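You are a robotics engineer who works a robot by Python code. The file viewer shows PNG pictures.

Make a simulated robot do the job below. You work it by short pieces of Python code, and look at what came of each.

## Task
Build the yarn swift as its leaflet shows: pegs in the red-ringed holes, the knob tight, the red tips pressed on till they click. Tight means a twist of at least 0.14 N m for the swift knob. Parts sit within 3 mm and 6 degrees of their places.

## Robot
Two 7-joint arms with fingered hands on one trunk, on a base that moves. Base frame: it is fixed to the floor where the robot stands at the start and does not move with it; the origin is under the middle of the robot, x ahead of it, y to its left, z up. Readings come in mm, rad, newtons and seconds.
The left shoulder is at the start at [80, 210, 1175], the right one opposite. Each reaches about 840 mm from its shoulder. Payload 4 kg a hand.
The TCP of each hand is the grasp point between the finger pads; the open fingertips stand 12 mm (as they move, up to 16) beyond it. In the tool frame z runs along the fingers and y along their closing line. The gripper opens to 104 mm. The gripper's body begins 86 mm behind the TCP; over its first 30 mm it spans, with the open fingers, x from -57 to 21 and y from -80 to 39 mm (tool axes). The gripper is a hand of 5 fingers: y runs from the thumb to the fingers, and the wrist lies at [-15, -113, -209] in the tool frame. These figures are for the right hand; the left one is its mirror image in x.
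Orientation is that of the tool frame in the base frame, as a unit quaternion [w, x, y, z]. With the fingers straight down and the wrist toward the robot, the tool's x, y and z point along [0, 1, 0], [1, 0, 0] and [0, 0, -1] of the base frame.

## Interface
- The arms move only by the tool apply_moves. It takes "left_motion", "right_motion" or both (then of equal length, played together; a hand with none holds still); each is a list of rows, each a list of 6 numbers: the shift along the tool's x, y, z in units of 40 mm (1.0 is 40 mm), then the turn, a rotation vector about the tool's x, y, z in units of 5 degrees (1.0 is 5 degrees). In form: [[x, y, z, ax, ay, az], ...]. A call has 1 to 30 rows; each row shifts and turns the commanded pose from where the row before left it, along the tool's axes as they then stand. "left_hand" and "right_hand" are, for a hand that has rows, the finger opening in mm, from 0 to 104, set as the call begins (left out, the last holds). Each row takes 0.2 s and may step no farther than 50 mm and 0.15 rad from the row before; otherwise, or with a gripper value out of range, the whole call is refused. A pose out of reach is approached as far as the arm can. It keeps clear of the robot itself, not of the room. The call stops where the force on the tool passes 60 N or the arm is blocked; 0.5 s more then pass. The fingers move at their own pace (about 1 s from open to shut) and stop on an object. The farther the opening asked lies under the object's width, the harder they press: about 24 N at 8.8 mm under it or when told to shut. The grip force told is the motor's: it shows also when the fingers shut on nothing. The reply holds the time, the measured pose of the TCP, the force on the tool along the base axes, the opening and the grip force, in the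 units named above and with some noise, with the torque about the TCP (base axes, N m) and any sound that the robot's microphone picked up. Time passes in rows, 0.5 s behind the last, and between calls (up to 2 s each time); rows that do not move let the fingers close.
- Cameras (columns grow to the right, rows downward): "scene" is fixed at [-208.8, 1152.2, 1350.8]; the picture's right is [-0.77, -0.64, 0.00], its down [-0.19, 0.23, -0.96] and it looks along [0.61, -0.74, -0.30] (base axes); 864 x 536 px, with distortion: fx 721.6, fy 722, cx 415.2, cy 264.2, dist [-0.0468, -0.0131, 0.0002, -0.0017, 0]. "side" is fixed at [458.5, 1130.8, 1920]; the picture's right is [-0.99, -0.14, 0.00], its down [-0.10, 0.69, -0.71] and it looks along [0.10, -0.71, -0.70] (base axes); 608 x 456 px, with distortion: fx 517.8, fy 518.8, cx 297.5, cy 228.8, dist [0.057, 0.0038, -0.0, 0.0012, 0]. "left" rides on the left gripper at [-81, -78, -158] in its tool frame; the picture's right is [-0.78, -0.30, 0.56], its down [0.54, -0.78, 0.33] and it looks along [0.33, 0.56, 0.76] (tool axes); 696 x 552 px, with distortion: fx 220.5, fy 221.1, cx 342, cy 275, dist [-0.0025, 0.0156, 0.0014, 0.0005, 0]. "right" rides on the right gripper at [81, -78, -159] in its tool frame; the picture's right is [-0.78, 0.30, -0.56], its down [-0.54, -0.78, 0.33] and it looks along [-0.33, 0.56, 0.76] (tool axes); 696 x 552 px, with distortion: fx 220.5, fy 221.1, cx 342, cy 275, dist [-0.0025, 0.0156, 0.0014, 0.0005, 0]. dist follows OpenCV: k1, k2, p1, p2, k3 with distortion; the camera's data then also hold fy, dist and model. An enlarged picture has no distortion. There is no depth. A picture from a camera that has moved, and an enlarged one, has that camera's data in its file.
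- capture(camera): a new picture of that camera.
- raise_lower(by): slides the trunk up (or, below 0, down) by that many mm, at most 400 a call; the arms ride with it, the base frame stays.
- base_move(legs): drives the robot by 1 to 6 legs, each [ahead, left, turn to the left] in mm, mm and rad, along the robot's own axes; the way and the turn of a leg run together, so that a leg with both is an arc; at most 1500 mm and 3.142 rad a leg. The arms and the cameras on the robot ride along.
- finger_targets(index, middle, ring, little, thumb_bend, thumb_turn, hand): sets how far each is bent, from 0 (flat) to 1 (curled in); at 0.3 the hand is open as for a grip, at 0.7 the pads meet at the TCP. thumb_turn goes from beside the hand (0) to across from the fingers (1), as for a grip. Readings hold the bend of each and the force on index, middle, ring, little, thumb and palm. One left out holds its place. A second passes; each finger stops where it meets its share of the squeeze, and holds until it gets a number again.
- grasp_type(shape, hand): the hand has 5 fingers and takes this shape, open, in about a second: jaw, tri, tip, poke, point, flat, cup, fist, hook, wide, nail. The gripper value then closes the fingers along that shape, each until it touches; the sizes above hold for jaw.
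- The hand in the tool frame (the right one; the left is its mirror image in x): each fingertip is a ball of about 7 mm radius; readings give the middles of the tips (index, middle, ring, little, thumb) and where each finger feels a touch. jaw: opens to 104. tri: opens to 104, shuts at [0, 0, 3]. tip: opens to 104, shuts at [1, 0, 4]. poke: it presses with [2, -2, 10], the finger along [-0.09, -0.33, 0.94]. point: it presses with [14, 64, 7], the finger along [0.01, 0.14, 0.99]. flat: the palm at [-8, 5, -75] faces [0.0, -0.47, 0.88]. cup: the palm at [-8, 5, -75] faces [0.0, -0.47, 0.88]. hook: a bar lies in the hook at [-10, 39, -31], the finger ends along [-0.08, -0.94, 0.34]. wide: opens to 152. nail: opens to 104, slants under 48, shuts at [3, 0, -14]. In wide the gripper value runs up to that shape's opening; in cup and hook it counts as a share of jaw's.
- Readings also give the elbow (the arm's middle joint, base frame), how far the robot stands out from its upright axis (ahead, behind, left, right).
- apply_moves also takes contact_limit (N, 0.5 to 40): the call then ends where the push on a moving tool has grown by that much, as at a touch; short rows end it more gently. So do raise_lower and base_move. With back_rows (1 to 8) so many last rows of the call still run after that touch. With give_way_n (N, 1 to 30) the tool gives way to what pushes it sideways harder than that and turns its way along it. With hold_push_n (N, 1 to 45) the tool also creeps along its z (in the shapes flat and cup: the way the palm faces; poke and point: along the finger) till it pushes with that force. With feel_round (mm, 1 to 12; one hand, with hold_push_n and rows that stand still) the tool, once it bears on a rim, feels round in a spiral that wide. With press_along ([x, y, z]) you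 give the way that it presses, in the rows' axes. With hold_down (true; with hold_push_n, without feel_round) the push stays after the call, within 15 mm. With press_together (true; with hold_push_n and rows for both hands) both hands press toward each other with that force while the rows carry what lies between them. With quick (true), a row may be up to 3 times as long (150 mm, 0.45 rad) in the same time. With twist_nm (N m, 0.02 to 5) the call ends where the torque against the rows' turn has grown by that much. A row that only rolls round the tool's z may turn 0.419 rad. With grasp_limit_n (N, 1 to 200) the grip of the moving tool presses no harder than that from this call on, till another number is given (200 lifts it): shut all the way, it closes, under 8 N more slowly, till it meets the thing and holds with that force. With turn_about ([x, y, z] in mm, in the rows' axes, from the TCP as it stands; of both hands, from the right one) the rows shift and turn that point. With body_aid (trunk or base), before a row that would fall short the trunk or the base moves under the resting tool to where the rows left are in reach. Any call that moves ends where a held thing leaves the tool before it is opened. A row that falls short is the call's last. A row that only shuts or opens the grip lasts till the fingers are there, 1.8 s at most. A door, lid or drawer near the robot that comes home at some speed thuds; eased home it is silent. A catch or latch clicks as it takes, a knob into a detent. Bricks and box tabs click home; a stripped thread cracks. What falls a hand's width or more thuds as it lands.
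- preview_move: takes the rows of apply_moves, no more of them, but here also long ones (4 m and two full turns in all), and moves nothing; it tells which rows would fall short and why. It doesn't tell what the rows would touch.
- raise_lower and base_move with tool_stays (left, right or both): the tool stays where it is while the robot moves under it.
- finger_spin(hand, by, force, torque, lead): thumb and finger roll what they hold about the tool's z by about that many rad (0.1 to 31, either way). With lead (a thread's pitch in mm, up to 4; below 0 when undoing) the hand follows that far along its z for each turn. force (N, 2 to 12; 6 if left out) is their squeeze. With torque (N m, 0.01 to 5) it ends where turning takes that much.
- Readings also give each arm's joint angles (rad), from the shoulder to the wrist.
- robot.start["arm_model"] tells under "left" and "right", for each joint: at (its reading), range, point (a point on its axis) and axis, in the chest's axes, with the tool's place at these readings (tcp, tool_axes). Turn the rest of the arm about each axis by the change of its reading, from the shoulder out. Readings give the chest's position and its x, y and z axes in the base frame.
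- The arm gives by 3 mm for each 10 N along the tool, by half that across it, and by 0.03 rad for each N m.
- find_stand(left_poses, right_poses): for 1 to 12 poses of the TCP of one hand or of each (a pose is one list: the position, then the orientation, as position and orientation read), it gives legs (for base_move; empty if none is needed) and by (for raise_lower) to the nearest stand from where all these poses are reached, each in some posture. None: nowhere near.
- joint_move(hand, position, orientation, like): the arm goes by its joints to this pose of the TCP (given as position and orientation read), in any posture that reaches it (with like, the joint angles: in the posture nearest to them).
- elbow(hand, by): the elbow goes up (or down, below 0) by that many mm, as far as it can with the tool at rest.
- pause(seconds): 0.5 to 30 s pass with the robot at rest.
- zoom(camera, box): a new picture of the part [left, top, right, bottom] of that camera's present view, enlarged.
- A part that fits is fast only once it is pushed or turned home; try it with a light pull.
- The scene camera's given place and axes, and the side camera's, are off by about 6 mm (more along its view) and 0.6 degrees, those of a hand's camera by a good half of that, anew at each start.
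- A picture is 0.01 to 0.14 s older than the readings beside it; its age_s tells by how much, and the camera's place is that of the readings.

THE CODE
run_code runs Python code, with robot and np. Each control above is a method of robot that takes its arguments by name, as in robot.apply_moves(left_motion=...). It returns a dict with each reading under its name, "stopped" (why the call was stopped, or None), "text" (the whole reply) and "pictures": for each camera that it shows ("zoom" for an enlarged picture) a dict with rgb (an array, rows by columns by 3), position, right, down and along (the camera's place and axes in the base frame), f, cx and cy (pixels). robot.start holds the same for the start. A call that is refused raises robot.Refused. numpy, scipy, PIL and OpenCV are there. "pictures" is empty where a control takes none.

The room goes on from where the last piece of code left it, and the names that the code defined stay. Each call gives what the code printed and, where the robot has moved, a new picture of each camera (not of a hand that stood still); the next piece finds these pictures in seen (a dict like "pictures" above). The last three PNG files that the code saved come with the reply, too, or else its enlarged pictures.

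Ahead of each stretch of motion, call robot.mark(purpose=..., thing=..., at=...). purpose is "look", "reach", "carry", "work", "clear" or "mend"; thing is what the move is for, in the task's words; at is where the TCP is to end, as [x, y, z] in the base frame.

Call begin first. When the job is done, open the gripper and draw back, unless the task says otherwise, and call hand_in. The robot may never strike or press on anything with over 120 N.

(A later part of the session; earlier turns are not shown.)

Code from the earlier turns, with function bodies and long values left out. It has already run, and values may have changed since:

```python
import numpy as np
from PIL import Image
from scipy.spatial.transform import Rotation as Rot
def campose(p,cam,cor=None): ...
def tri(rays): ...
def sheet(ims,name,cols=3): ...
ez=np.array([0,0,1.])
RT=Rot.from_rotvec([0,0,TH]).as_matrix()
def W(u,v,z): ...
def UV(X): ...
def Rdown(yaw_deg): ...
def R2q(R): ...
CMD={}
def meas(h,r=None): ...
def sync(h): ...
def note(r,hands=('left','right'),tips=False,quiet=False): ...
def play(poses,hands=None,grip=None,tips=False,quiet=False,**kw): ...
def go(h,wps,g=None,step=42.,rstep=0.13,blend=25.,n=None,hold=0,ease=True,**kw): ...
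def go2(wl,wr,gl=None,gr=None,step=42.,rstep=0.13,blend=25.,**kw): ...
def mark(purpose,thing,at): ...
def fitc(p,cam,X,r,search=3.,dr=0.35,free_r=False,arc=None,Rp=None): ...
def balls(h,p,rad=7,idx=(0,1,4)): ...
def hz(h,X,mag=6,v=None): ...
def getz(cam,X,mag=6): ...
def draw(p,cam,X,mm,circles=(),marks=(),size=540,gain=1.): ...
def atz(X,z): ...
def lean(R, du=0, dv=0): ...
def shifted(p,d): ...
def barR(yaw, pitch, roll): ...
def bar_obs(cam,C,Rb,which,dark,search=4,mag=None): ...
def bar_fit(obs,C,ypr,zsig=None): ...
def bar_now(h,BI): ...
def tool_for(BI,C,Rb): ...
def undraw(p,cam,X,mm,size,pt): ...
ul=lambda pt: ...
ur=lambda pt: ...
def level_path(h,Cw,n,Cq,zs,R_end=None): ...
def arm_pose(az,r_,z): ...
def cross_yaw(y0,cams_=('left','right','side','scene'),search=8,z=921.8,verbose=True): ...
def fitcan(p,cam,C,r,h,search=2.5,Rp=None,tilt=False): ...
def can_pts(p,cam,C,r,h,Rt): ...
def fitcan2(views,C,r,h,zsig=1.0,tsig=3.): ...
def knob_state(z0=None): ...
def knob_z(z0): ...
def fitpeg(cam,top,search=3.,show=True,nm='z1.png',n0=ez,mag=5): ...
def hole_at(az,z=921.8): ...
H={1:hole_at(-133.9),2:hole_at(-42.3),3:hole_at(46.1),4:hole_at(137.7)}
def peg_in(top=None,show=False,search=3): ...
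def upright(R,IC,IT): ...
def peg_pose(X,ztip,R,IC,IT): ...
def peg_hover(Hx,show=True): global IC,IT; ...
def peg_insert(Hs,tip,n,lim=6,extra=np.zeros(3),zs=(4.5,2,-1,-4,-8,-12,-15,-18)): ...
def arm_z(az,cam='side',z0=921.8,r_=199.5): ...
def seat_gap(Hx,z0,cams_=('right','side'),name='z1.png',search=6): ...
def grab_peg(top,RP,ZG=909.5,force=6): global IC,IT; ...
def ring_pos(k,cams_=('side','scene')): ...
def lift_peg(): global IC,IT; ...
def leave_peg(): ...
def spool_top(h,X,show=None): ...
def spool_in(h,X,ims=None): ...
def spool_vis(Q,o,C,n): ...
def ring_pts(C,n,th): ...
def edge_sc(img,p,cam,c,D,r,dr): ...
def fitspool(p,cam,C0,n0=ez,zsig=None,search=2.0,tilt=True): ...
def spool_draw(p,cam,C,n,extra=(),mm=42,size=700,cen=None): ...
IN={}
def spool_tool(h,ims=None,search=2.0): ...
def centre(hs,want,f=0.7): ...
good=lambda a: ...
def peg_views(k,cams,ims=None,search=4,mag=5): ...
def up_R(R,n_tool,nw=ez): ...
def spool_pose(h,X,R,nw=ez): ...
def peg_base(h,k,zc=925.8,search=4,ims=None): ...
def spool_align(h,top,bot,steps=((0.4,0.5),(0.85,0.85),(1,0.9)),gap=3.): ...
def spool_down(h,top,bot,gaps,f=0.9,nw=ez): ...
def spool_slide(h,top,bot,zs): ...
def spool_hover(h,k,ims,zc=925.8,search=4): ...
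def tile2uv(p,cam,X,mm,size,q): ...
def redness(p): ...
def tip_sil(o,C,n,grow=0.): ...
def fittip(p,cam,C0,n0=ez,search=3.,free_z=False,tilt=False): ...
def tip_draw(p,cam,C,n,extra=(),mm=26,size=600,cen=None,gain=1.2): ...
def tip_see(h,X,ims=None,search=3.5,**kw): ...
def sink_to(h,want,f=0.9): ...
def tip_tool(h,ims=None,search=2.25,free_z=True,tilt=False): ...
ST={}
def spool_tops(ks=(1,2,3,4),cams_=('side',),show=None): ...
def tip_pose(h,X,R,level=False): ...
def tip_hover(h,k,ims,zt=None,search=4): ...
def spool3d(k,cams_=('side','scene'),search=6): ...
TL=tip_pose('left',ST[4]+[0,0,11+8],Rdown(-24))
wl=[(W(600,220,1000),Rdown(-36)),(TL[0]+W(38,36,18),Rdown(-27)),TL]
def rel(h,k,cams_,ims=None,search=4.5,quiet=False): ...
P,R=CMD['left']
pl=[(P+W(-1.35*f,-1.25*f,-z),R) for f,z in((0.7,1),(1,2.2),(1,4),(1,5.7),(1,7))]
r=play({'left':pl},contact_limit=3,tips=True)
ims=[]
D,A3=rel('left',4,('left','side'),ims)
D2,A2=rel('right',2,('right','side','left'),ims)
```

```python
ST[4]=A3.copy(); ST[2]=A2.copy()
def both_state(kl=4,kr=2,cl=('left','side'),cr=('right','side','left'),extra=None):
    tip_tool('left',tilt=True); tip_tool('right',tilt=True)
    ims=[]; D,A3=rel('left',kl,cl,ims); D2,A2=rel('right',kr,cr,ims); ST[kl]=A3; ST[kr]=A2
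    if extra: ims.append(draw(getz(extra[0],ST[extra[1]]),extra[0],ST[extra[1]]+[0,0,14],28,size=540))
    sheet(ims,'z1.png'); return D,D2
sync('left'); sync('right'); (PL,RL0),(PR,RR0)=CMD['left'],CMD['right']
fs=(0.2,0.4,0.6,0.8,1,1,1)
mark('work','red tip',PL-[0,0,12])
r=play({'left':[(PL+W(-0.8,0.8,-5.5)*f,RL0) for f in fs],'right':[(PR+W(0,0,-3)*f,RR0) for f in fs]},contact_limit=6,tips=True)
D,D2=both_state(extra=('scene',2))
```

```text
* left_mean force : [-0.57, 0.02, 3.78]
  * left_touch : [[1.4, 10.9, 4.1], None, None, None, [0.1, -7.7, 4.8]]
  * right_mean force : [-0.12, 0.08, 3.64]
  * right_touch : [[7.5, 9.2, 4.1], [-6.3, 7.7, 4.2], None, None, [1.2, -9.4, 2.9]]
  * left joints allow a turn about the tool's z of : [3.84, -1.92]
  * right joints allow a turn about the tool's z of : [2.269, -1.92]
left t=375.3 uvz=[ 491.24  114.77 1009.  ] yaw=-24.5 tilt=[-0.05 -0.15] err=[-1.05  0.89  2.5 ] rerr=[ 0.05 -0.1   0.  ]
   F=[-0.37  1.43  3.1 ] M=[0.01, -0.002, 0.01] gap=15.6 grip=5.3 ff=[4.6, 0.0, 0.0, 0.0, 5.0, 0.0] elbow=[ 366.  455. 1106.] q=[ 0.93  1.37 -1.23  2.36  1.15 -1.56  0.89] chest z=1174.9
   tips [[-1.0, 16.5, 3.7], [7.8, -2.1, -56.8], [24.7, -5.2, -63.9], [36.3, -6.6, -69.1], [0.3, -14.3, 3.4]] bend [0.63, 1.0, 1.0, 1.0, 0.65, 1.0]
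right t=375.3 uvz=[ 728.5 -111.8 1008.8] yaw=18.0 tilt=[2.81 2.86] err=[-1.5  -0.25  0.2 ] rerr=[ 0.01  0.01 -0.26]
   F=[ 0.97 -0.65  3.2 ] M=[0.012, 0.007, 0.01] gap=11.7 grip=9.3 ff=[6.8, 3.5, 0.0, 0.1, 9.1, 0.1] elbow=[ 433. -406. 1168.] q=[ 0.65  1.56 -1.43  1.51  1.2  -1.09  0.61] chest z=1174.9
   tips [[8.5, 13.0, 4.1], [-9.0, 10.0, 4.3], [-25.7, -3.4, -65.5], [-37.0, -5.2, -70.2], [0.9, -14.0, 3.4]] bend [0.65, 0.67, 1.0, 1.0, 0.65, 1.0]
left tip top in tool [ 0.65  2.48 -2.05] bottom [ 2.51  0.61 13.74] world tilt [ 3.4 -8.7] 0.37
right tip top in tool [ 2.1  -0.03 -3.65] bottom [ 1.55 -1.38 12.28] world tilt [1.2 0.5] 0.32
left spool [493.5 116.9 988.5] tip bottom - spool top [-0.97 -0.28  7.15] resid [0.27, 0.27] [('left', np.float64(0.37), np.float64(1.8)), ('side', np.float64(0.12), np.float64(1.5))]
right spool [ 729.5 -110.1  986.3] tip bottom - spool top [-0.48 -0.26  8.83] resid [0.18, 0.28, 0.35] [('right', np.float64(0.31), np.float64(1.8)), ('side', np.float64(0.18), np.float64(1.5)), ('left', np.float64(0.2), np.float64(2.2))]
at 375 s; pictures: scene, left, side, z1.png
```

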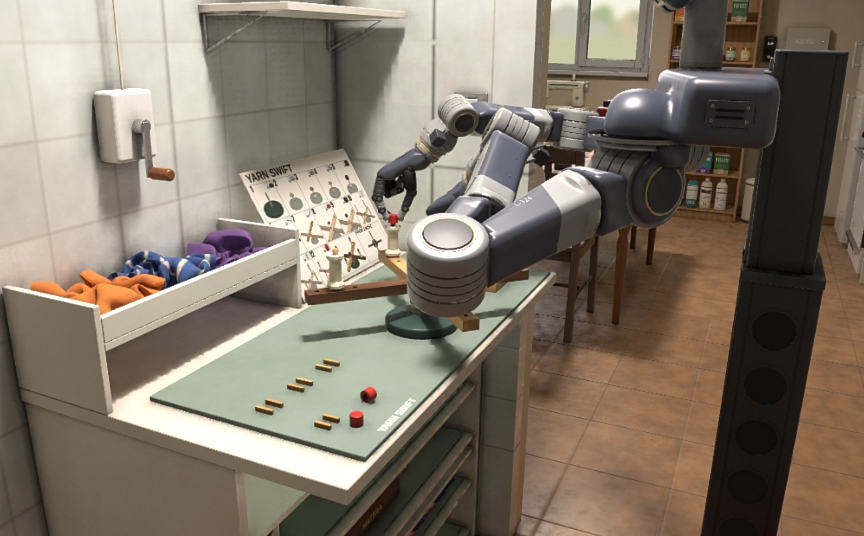

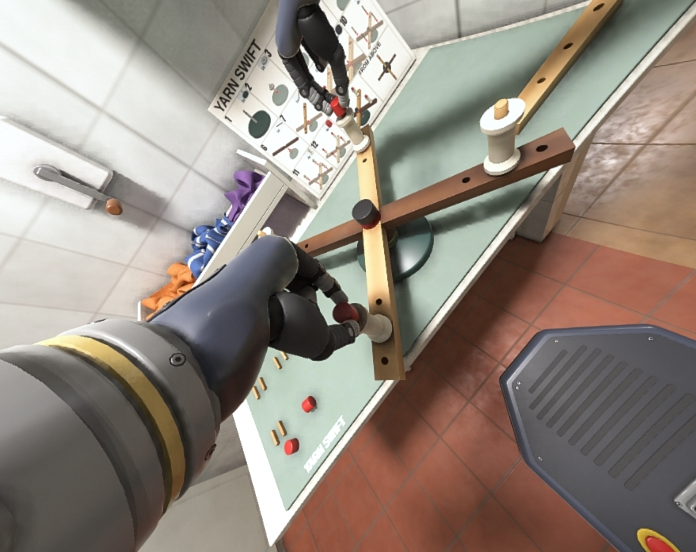

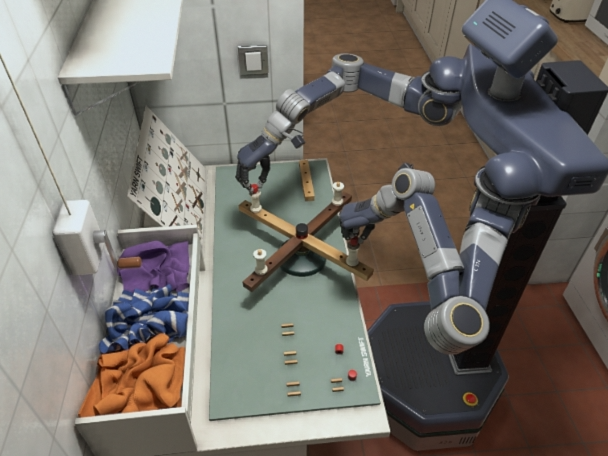

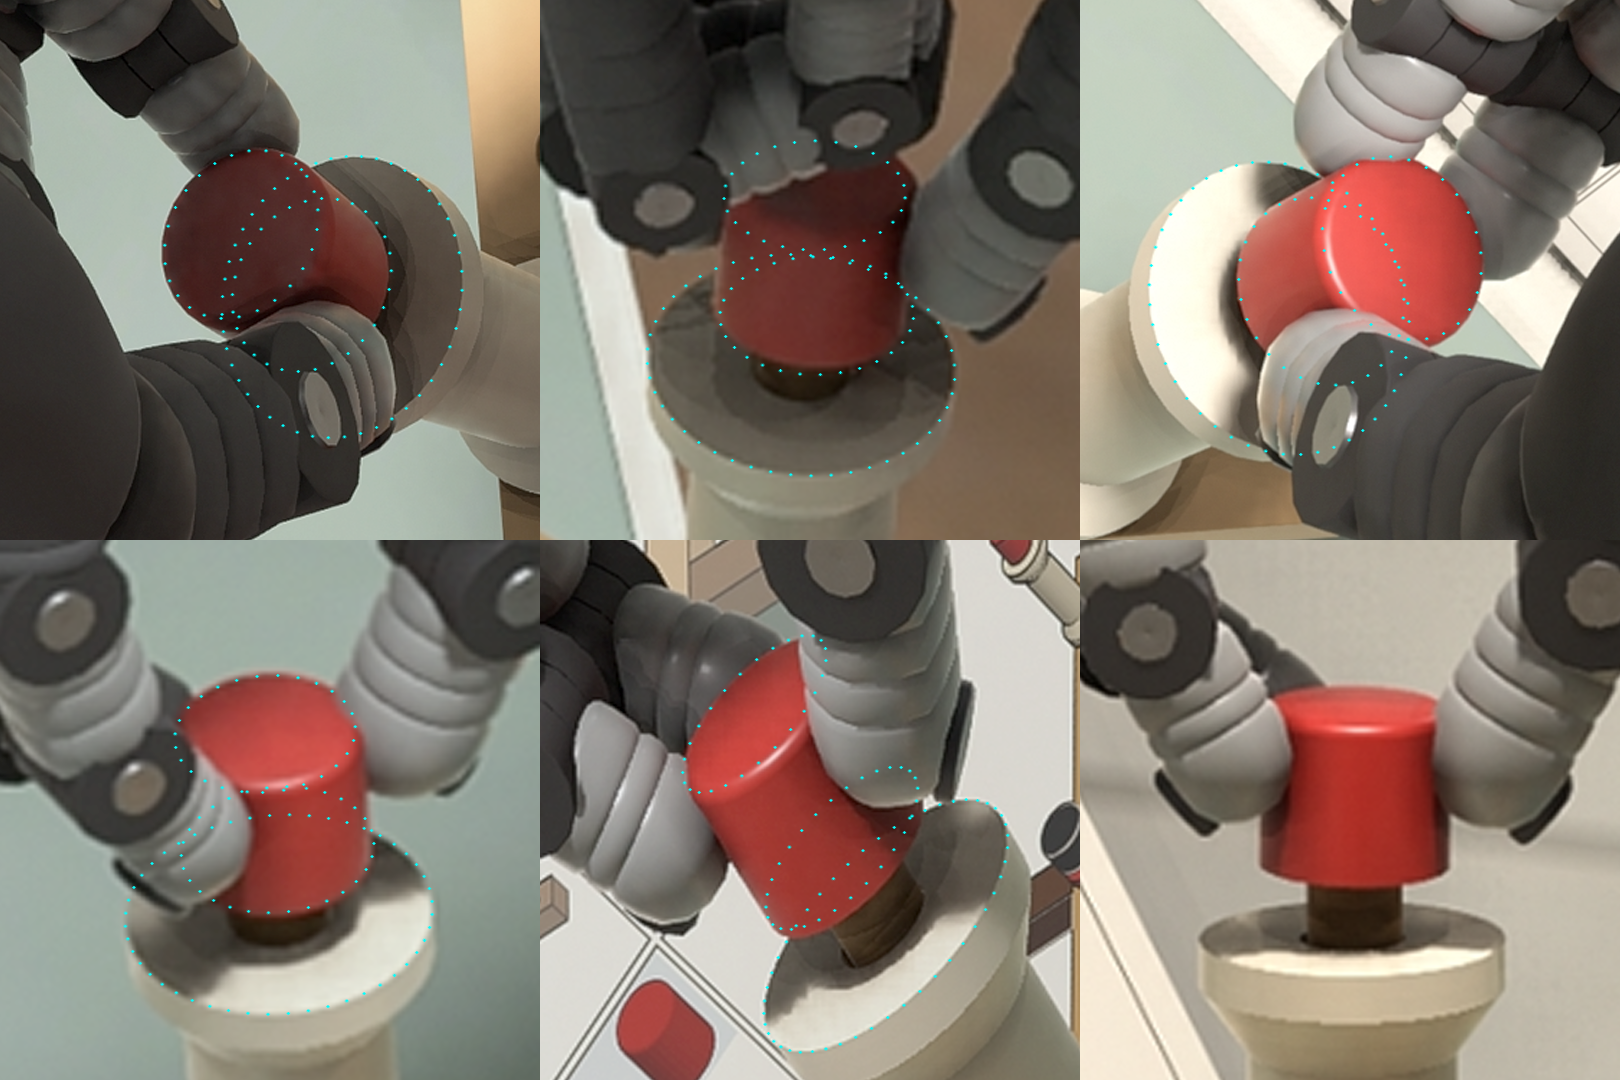

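```python
sync('left'); PL,RL0=CMD['left']
r=play({'left':[(PL+W(0.1,0.7,0.5),RL0),(PL+W(0.2,1.3,0.5),RL0),(PL+W(0.2,1.3,0.5),RL0)]},tips=True)
D,D2=both_state(extra=('scene',2))
X=atz(ST[4],965); Image.fromarray(draw(getz('side',X,6),'side',X+[0,0,8],55,[(atz(H[4],926.4),16),(atz(H[4],986.4),16)],size=800,gain=1.5)).save('z2.png')
```

```text
* left_touch : [[0.2, 11.7, 4.7], None, None, None, [-0.4, -7.3, 4.3]]
  * right_touch : [[6.8, 9.3, 3.8], [-6.1, 7.9, 4.0], None, None, [1.5, -9.1, 3.4]]
  * left joints allow a turn about the tool's z of : [3.84, -1.92]
left t=376.0 uvz=[ 490.41  115.59 1008.8 ] yaw=-24.5 tilt=[-0.05 -0.15] err=[-1.03 -0.48 -0.7 ] rerr=[0. 0. 0.]
   F=[-1.17  0.7   2.9 ] M=[0.027, 0.024, -0.02] gap=15.6 grip=4.7 ff=[4.7, 0.0, 0.0, 0.0, 4.8, 0.1] elbow=[ 365.  454. 1108.] q=[ 0.94  1.37 -1.22  2.36  1.15 -1.56  0.88] chest z=1174.9
   tips [[-1.0, 16.5, 3.7], [7.8, -2.1, -56.8], [24.7, -5.2, -63.9], [36.3, -6.6, -69.1], [0.3, -14.3, 3.4]] bend [0.63, 1.0, 1.0, 1.0, 0.65, 1.0]
left tip top in tool [ 0.54  2.4  -1.99] bottom [ 2.3   0.54 13.81] world tilt [ 3.5 -8.3] 0.38
right tip top in tool [ 2.33 -0.31 -3.91] bottom [ 1.65 -1.54 12.03] world tilt [0.6 0.8] 0.33
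left spool [493.2 117.5 987.5] tip bottom - spool top [-0.95 -0.07  7.11] resid [0.21, 0.21] [('left', np.float64(0.38), np.float64(1.8)), ('side', np.float64(0.12), np.float64(1.5))]
right spool [ 729.4 -110.6  985.7] tip bottom - spool top [-0.32 -0.34  8.78] resid [0.16, 0.2, 0.27] [('right', np.float64(0.3), np.float64(1.8)), ('side', np.float64(0.18), np.float64(1.5)), ('left', np.float64(0.2), np.float64(2.2))]
at 376 s; pictures: scene, side, z1.png, z2.png
```

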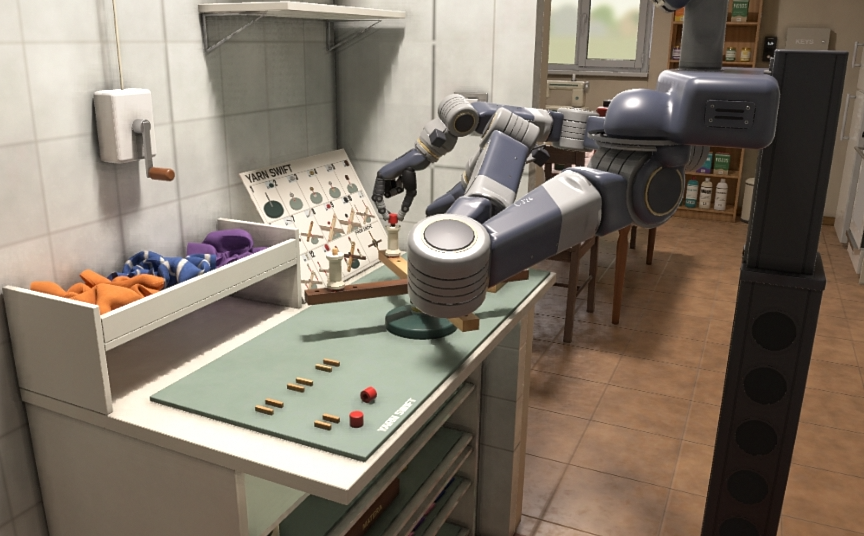

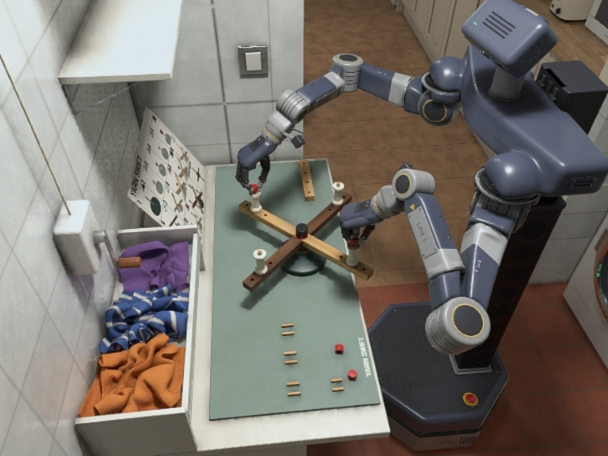

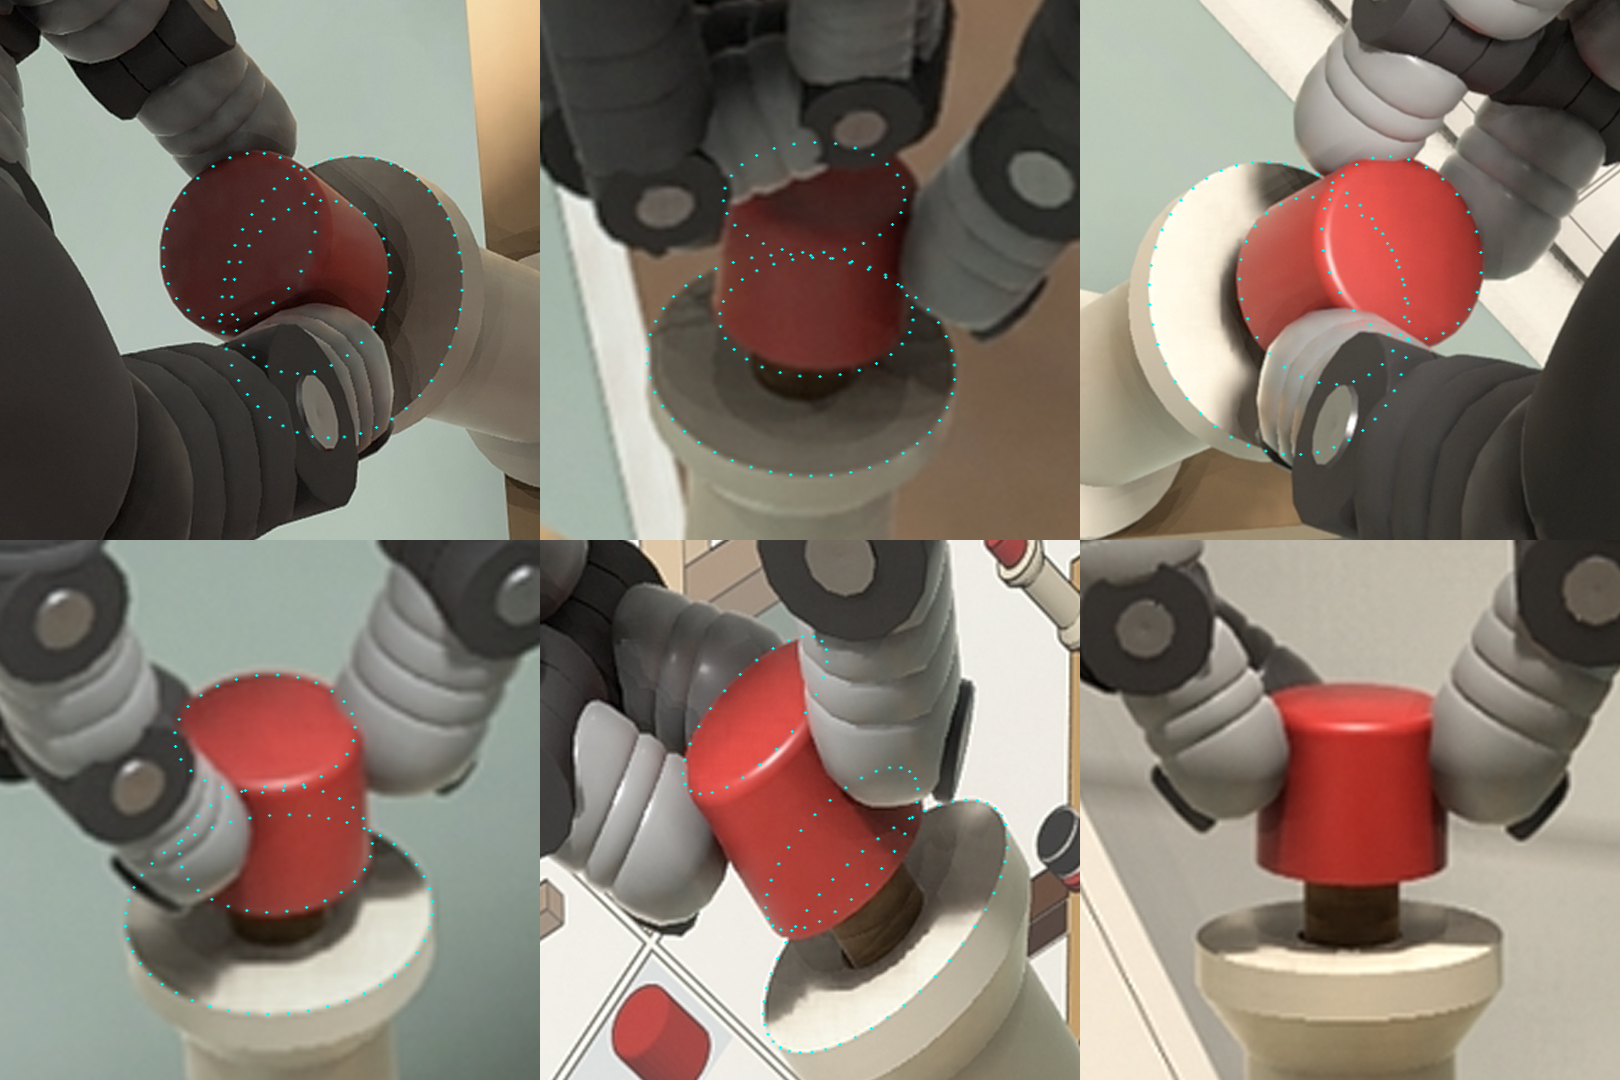

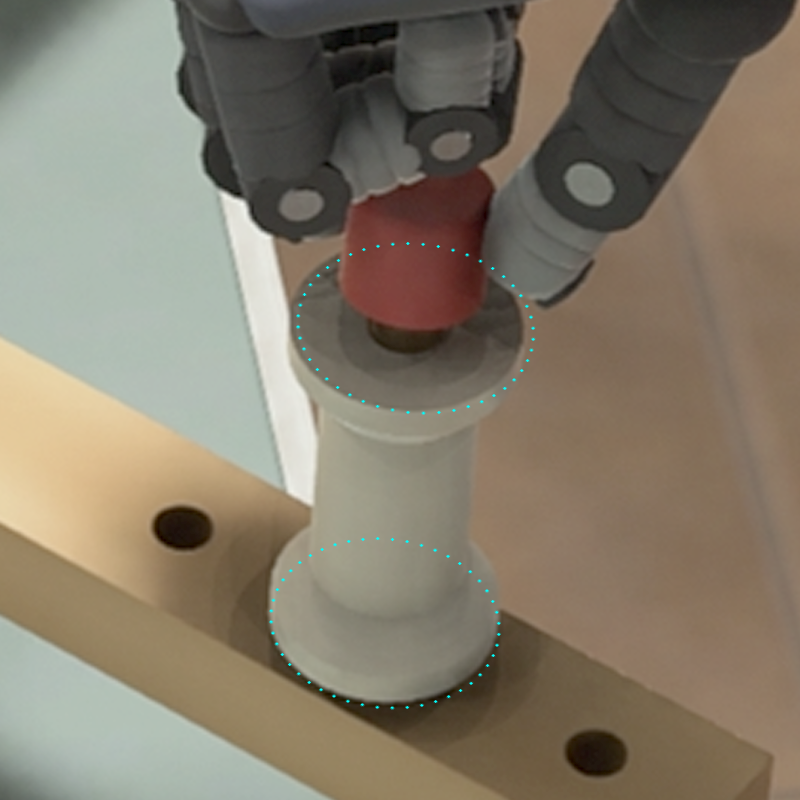

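```python
sync('left'); sync('right'); (PL,RL0),(PR,RR0)=CMD['left'],CMD['right']
c,n=IN['left']; Bt=c-15*n; Bw=PL+RL0@Bt
nw=RT@np.array([np.radians(1.8),np.radians(-7.6),1.]); nw/=np.linalg.norm(nw); a=np.cross(nw,ez)
pl=[];pr=[]
for f,dz in((0,0.8),(0.3,0.9),(0.65,0.9),(1,0.8),(1,0),(1,-0.8),(1,-0.8),(1,-0.8)):
    Rk=Rot.from_rotvec(a*f).as_matrix()@RL0; pl.append((Bw+W(-0.5*f,-0.5*f,dz)-Rk@Bt,Rk)); pr.append((PR+[0,0,dz],RR0))
mark('mend','red tip',pl[-1][0])
r=play({'left':pl,'right':pr},grasp_limit_n=8,contact_limit=6,tips=True)
D,D2=both_state(extra=('scene',2))
X=atz(ST[4],965); Image.fromarray(draw(getz('side',X,6),'side',X+[0,0,8],55,[(atz(H[4],926.4),16),(atz(H[4],986.4),16)],size=800,gain=1.5)).save('z2.png')
```

```text
* left_mean force : [-0.38, 0.32, 3.99]
  * left_touch : [[1.8, 12.1, 4.2], None, None, None, [-0.1, -7.9, 3.9]]
  * right_mean force : [0.29, 0.31, 4.03]
  * right_touch : [[5.8, 7.9, 4.6], [-5.1, 7.8, 4.5], None, None, [1.1, -9.2, 3.0]]
  * left joints allow a turn about the tool's z of : [4.014, -1.745]
  * right joints allow a turn about the tool's z of : [2.269, -1.92]
left t=377.8 uvz=[ 490.55  116.17 1010.8 ] yaw=-23.8 tilt=[ 1.78 -7.53] err=[ 1.04 -0.61  2.74] rerr=[ 0.12 -0.    0.39]
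   F=[ 0.39 -0.1   3.2 ] M=[-0.014, -0.017, -0.01] gap=15.3 grip=7.7 ff=[7.7, 0.1, 0.0, 0.1, 7.4, 0.1] elbow=[ 325.  466. 1074.] q=[ 1.08  1.24 -1.24  2.4   1.12 -1.45  0.8 ] chest z=1174.9
   tips [[-1.0, 16.5, 3.7], [7.9, -2.9, -58.5], [25.2, -3.7, -65.0], [37.1, -6.5, -70.1], [0.3, -14.3, 3.4]] bend [0.63, 1.0, 1.0, 1.0, 0.65, 1.0]
right t=377.8 uvz=[ 728.5 -111.8 1008.7] yaw=18.0 tilt=[2.81 2.86] err=[0.  0.  0.7] rerr=[0. 0. 0.]
   F=[0.63 0.46 4.9 ] M=[0.005, -0.022, 0.02] gap=10.5 grip=8.0 ff=[6.4, 4.8, 0.0, 0.0, 8.4, 0.1] elbow=[ 436. -410. 1170.] q=[ 0.65  1.56 -1.43  1.51  1.19 -1.09  0.61] chest z=1174.9
   tips [[8.5, 13.0, 4.1], [-8.1, 11.8, 4.0], [-25.7, -3.4, -65.5], [-37.0, -5.2, -70.2], [0.1, -14.9, 3.1]] bend [0.65, 0.67, 1.0, 1.0, 0.65, 1.0]
left tip top in tool [ 0.72  2.62 -1.86] bottom [ 2.65  0.76 13.91] world tilt [ 1.5 -1.5] 0.39
right tip top in tool [ 2.79 -0.86 -4.33] bottom [ 1.97 -1.94 11.61] world tilt [-0.   1.1] 0.34
left spool [493.8 117.1 988.4] tip bottom - spool top [-0.64 -0.03  6.92] resid [0.32, 0.31] [('left', np.float64(0.37), np.float64(1.6)), ('side', np.float64(0.09), np.float64(1.5))]
right spool [ 729.  -110.2  987.1] tip bottom - spool top [-0.52 -0.25  8.68] resid [0.34, 0.23, 0.33] [('right', np.float64(0.32), np.float64(1.7)), ('side', np.float64(0.19), np.float64(1.5)), ('left', np.float64(0.19), np.float64(2.1))]
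at 378 s; pictures: scene, left, side, z1.png, z2.png
```

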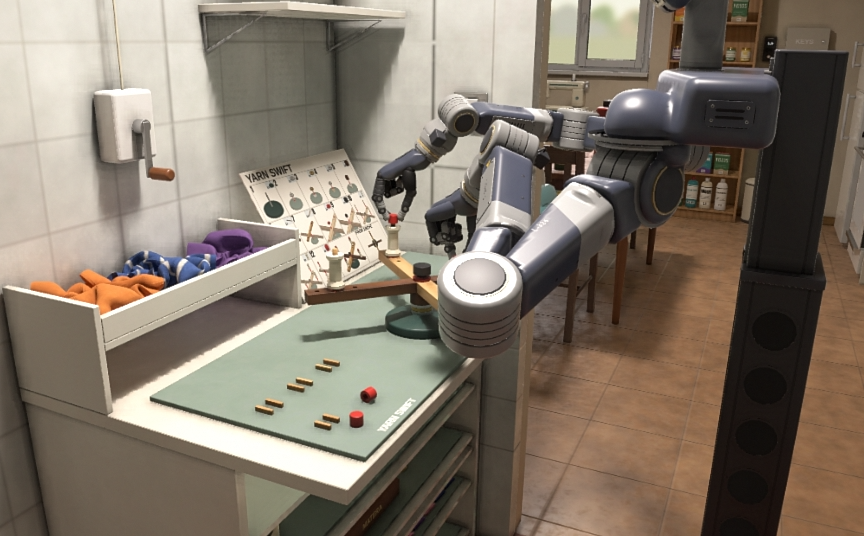

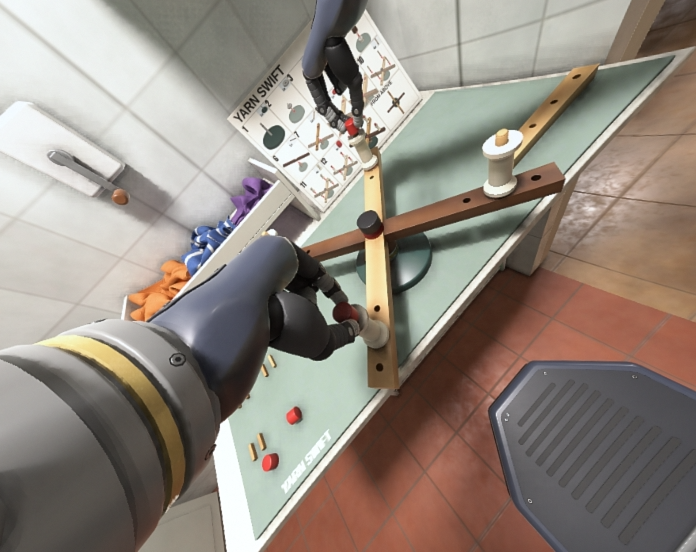

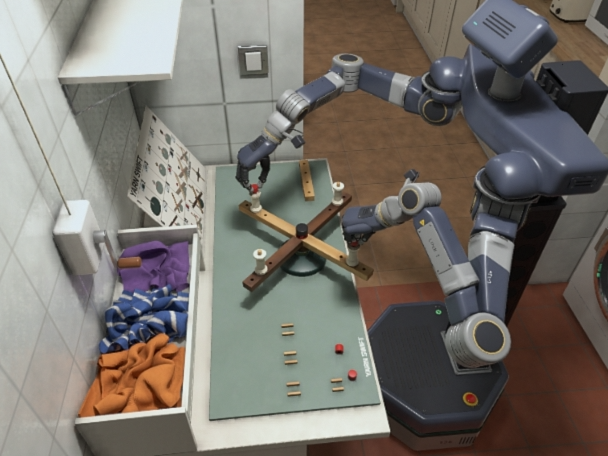

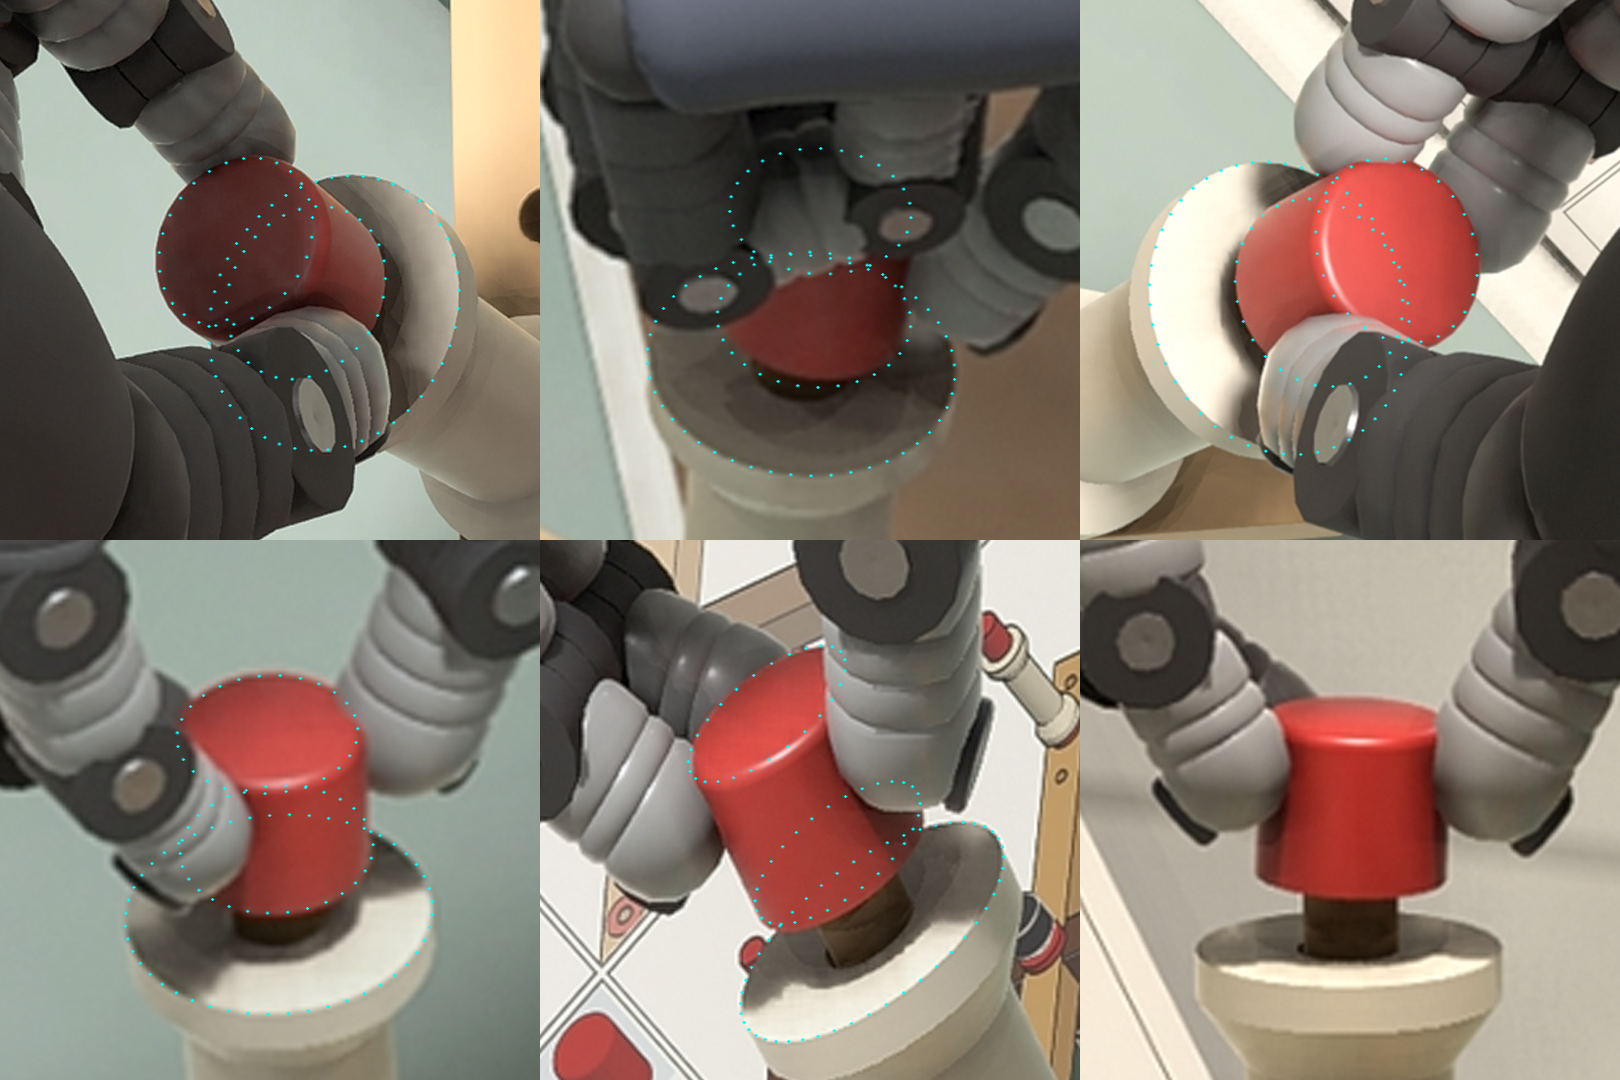

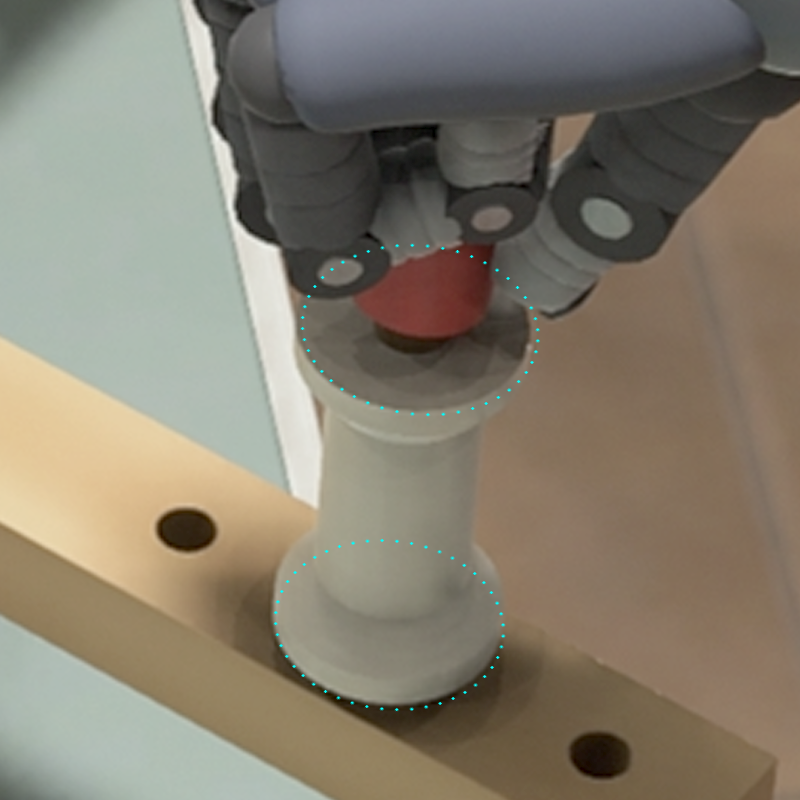

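```python
sync('left'); sync('right'); (PL,RL0),(PR,RR0)=CMD['left'],CMD['right']
TT={}
for h,k in(('left',4),('right',2)):
    P,R=meas(h); TT[k]=P+R@IN[h][0]
mark('clear','red tip',PL+[0,0,24])
play({'left':[(PL+[0,0,0.6],RL0),(PL+[0,0,1.2],RL0)],'right':[(PR+[0,0,0.6],RR0),(PR+[0,0,1.2],RR0)]},quiet=True)
r=play({'left':[CMD['left']],'right':[CMD['right']]},grip={'left':32,'right':30},tips=True)
D,D2=both_state(extra=('scene',2))
```

```text
* left_mean force : [0.09, 0.16, 0.93]
  * right_mean force : [-0.13, -0.21, 1.09]
  * left joints allow a turn about the tool's z of : [4.014, -1.745]
  * right joints allow a turn about the tool's z of : [2.269, -1.92]
left t=380.0 uvz=[ 490.82  116.   1010.4 ] yaw=-23.8 tilt=[ 1.83 -7.38] err=[ 0.27 -0.17 -1.6 ] rerr=[ 0.15 -0.05  0.01]
   F=[-0.05  0.22  0.3 ] M=[0.017, 0.027, -0.02] gap=31.6 grip=0.1 ff=[0.0, 0.0, 0.0, 0.1, 0.1, 0.1] elbow=[ 323.  467. 1072.] q=[ 1.08  1.25 -1.24  2.41  1.12 -1.46  0.81] chest z=1174.5
   tips [[0.1, 23.1, 3.8], [8.1, -3.5, -47.9], [25.2, -5.7, -56.2], [37.3, -8.7, -63.8], [0.3, -24.1, 3.0]] bend [0.57, 0.93, 0.96, 0.98, 0.58, 1.0]
right t=380.0 uvz=[ 729.4  -112.33 1006.5 ] yaw=18.1 tilt=[2.73 2.78] err=[ 0.9  -0.53 -3.4 ] rerr=[-0.09  0.08  0.16]
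   F=[1.04 0.05 0.7 ] M=[-0.032, -0.003, 0.0] gap=29.6 grip=0.1 ff=[0.1, 0.0, 0.0, 0.1, 0.0, 0.0] elbow=[ 432. -408. 1167.] q=[ 0.65  1.56 -1.43  1.51  1.19 -1.09  0.61] chest z=1174.5
   tips [[8.9, 21.5, 4.0], [-8.4, 22.0, 4.0], [-25.3, -6.8, -57.6], [-36.5, -8.3, -62.2], [0.2, -23.2, 3.3]] bend [0.58, 0.59, 0.96, 0.97, 0.59, 1.0]
left tip top in tool [ 0.04  1.11 -1.75] bottom [ 2.13 -0.35 14.05] world tilt [-0.1 -1.6] 0.46
right tip top in tool [ 1.48 -0.24 -4.74] bottom [ 1.37 -1.5  11.21] world tilt [ 1.4 -1. ] 0.45
left spool [492.8 116.9 988. ] tip bottom - spool top [-0.82 -0.    6.79] resid [0.38, 0.38] [('left', np.float64(0.44), np.float64(1.9)), ('side', np.float64(0.1), np.float64(1.4))]
right spool [ 728.9 -110.6  988.2] tip bottom - spool top [-0.97  0.02  8.84] resid [0.39, 0.26, 0.37] [('right', np.float64(0.39), np.float64(1.6)), ('side', np.float64(0.25), np.float64(1.3)), ('left', np.float64(0.29), np.float64(1.7))]
at 380 s; pictures: scene, right, left, side, z1.png
```

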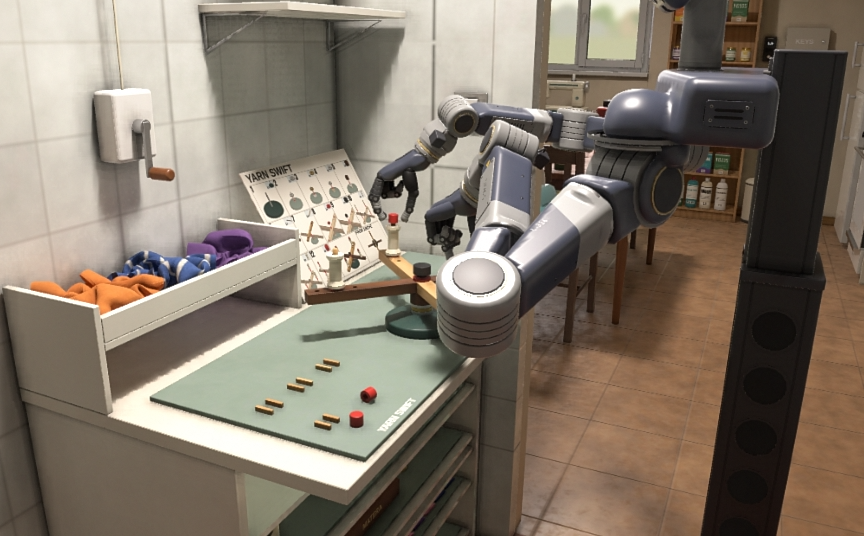

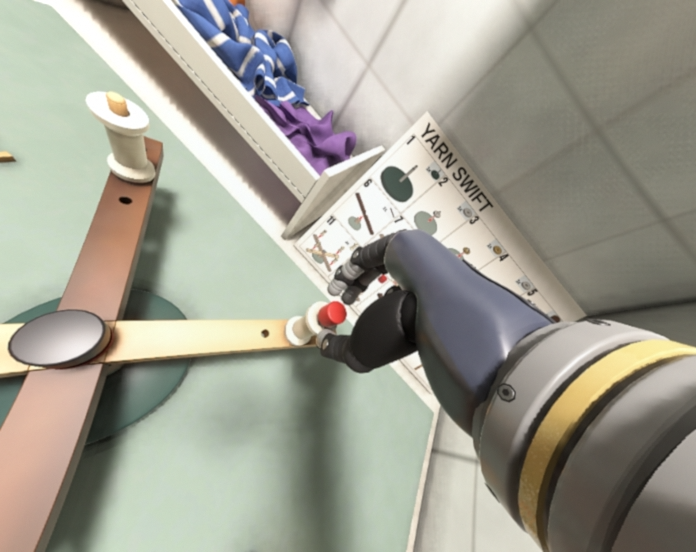

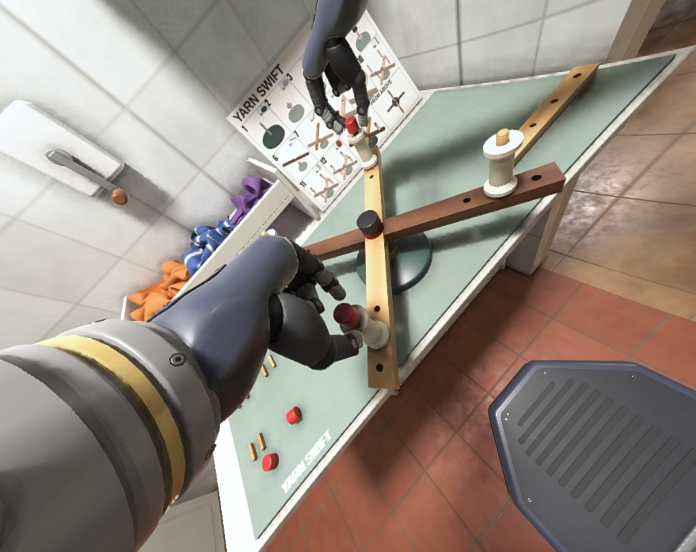

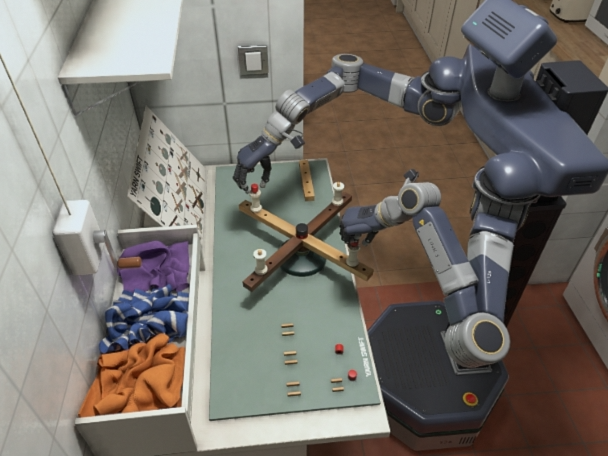

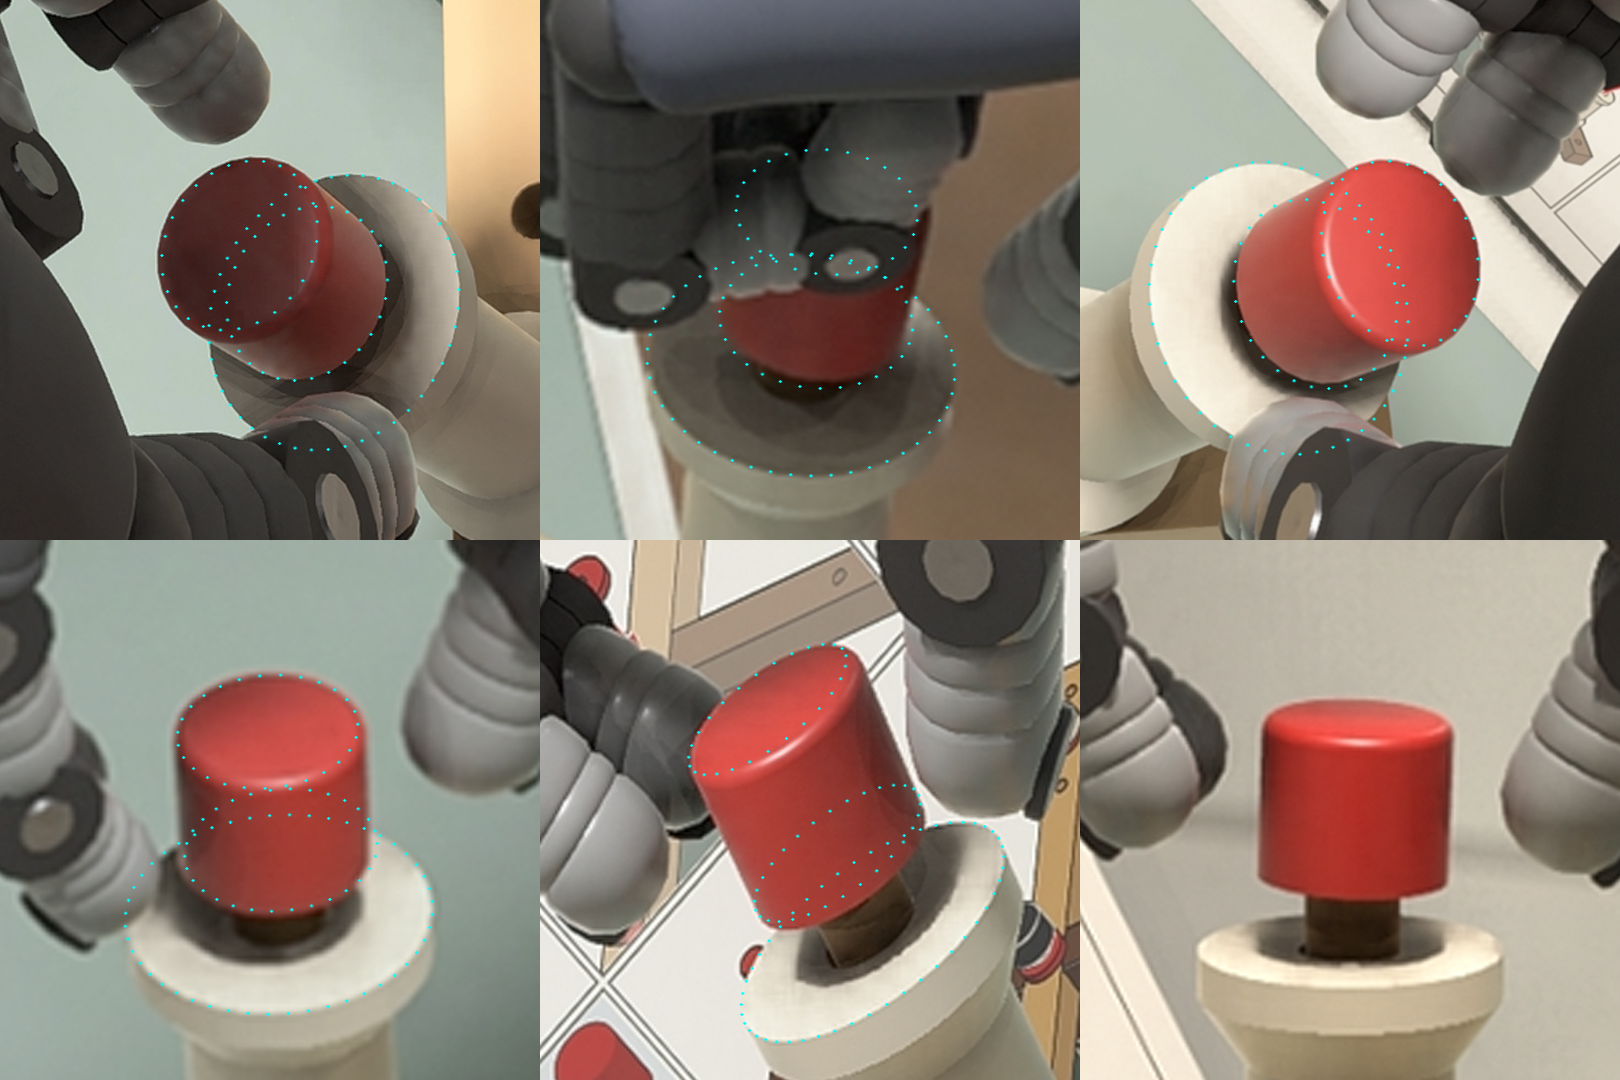

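```python
def Rpress(yaw): return Rdown(yaw)@Rot.from_rotvec([-np.radians(4),0,0]).as_matrix()
CP=np.array([0,1.3,10.3])
sync('left'); sync('right'); (PL,RL0),(PR,RR0)=CMD['left'],CMD['right']
RPL,RPR=Rpress(-24),Rpress(18)
for h,k in(('left',4),('right',2)):
    P,R=meas(h); TT[k]=atz(P+R@IN[h][0],1011.2)
GL=TT[4]-RPL@CP; GR=TT[2]-RPR@CP
mark('reach','red tip',GL)
go2([(PL+[0,0,14],RL0),(GL+[0,0,15],RPL)],[(PR+[0,0,16],RR0),(GR+[0,0,11],RPR)],step=12,rstep=0.07,blend=6,quiet=True)
note(robot.grasp_type(shape='tri',hand='left'),tips=True)
def top_see(h,k,ims=None,search=4,z=None):
    P,R=meas(h); X=TT[k] if z is None else atz(TT[k],z); p=getz(h,X-12*ez,6); C,n,s=fittip(p,h,X,search=search)
    C2,n2,s2=fittip(p,h,C,search=0.75,free_z=True)
    print(h,'top',UV(C).round(2),'in tool',(R.T@(C-P)).round(2),round(s,2),'| free z',(R.T@(C2-P)).round(2),round(s2,2))
    IN[h]=(R.T@(C-P),R.T@ez)
    if ims is not None: ims.append(tip_draw(p,h,C,n,balls(h,p),mm=32,size=540,cen=C))
    return C
ims=[]; top_see('left',4,ims); top_see('right',2,ims)
for k,cam in((4,'side'),(2,'side'),(2,'scene')):
    p=getz(cam,TT[k]-10*ez,6); C,n,s=fittip(p,cam,TT[k],search=4); print(k,cam,UV(C).round(1),round(s,2)); ims.append(tip_draw(p,cam,C,n,size=540))
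sheet(ims,'z1.png')
```

```text
left t=382.2 uvz=[ 488.65  118.08 1035.2 ] yaw=-24.2 tilt=[ 3.42 -1.77] err=[-1.3   1.45 -1.18] rerr=[-0.14  0.23 -0.23]
   F=[ 0.14  0.17 -0.4 ] M=[-0.01, 0.002, 0.0] gap=92.4 grip=0.0 ff=[0.1, 0.0, 0.0, 0.0, 0.0, 0.0] elbow=[ 360.  460. 1119.] q=[ 0.96  1.42 -1.13  2.4   1.21 -1.56  0.9 ] chest z=1175.2
   tips [[-7.9, 57.0, 2.0], [9.0, 53.0, 4.1], [25.2, -7.3, -55.0], [35.6, -9.0, -62.1], [-0.3, -59.4, 1.5]] bend [0.32, 0.34, 0.95, 0.96, 0.35, 0.98]
right t=382.2 uvz=[ 727.31 -110.78 1033.7 ] yaw=17.7 tilt=[4.08 1.36] err=[0.73 1.07 1.32] rerr=[ 0.14 -0.28 -0.31]
   F=[ 0.7   0.34 -1.  ] M=[-0.005, 0.022, -0.03] gap=29.6 grip=0.0 ff=[0.1, 0.0, 0.1, 0.0, 0.1, 0.1] elbow=[ 435. -407. 1191.] q=[ 0.65  1.62 -1.41  1.52  1.21 -1.13  0.64] chest z=1175.2
   tips [[8.9, 21.5, 4.0], [-8.4, 22.0, 4.0], [-24.4, -7.2, -55.4], [-36.5, -8.3, -62.2], [0.2, -23.2, 3.3]] bend [0.58, 0.59, 0.95, 0.96, 0.58, 1.0]
left top [ 489.97  117.39 1011.2 ] in tool [ 0.   -0.12 24.05] 0.47 | free z [ 0.4   0.28 24.97] 0.48
right top [ 729.7  -110.45 1011.2 ] in tool [-0.42  0.68 22.61] 0.42 | free z [ 0.3  -0.02 21.08] 0.45
4 side [ 490.8  116.3 1011.2] 0.14
2 side [ 728.7 -111.5 1011.2] 0.27
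2 scene [ 729.7 -113.1 1011.2] 0.26
at 385 s; pictures: scene, right, left, side, z1.png
```

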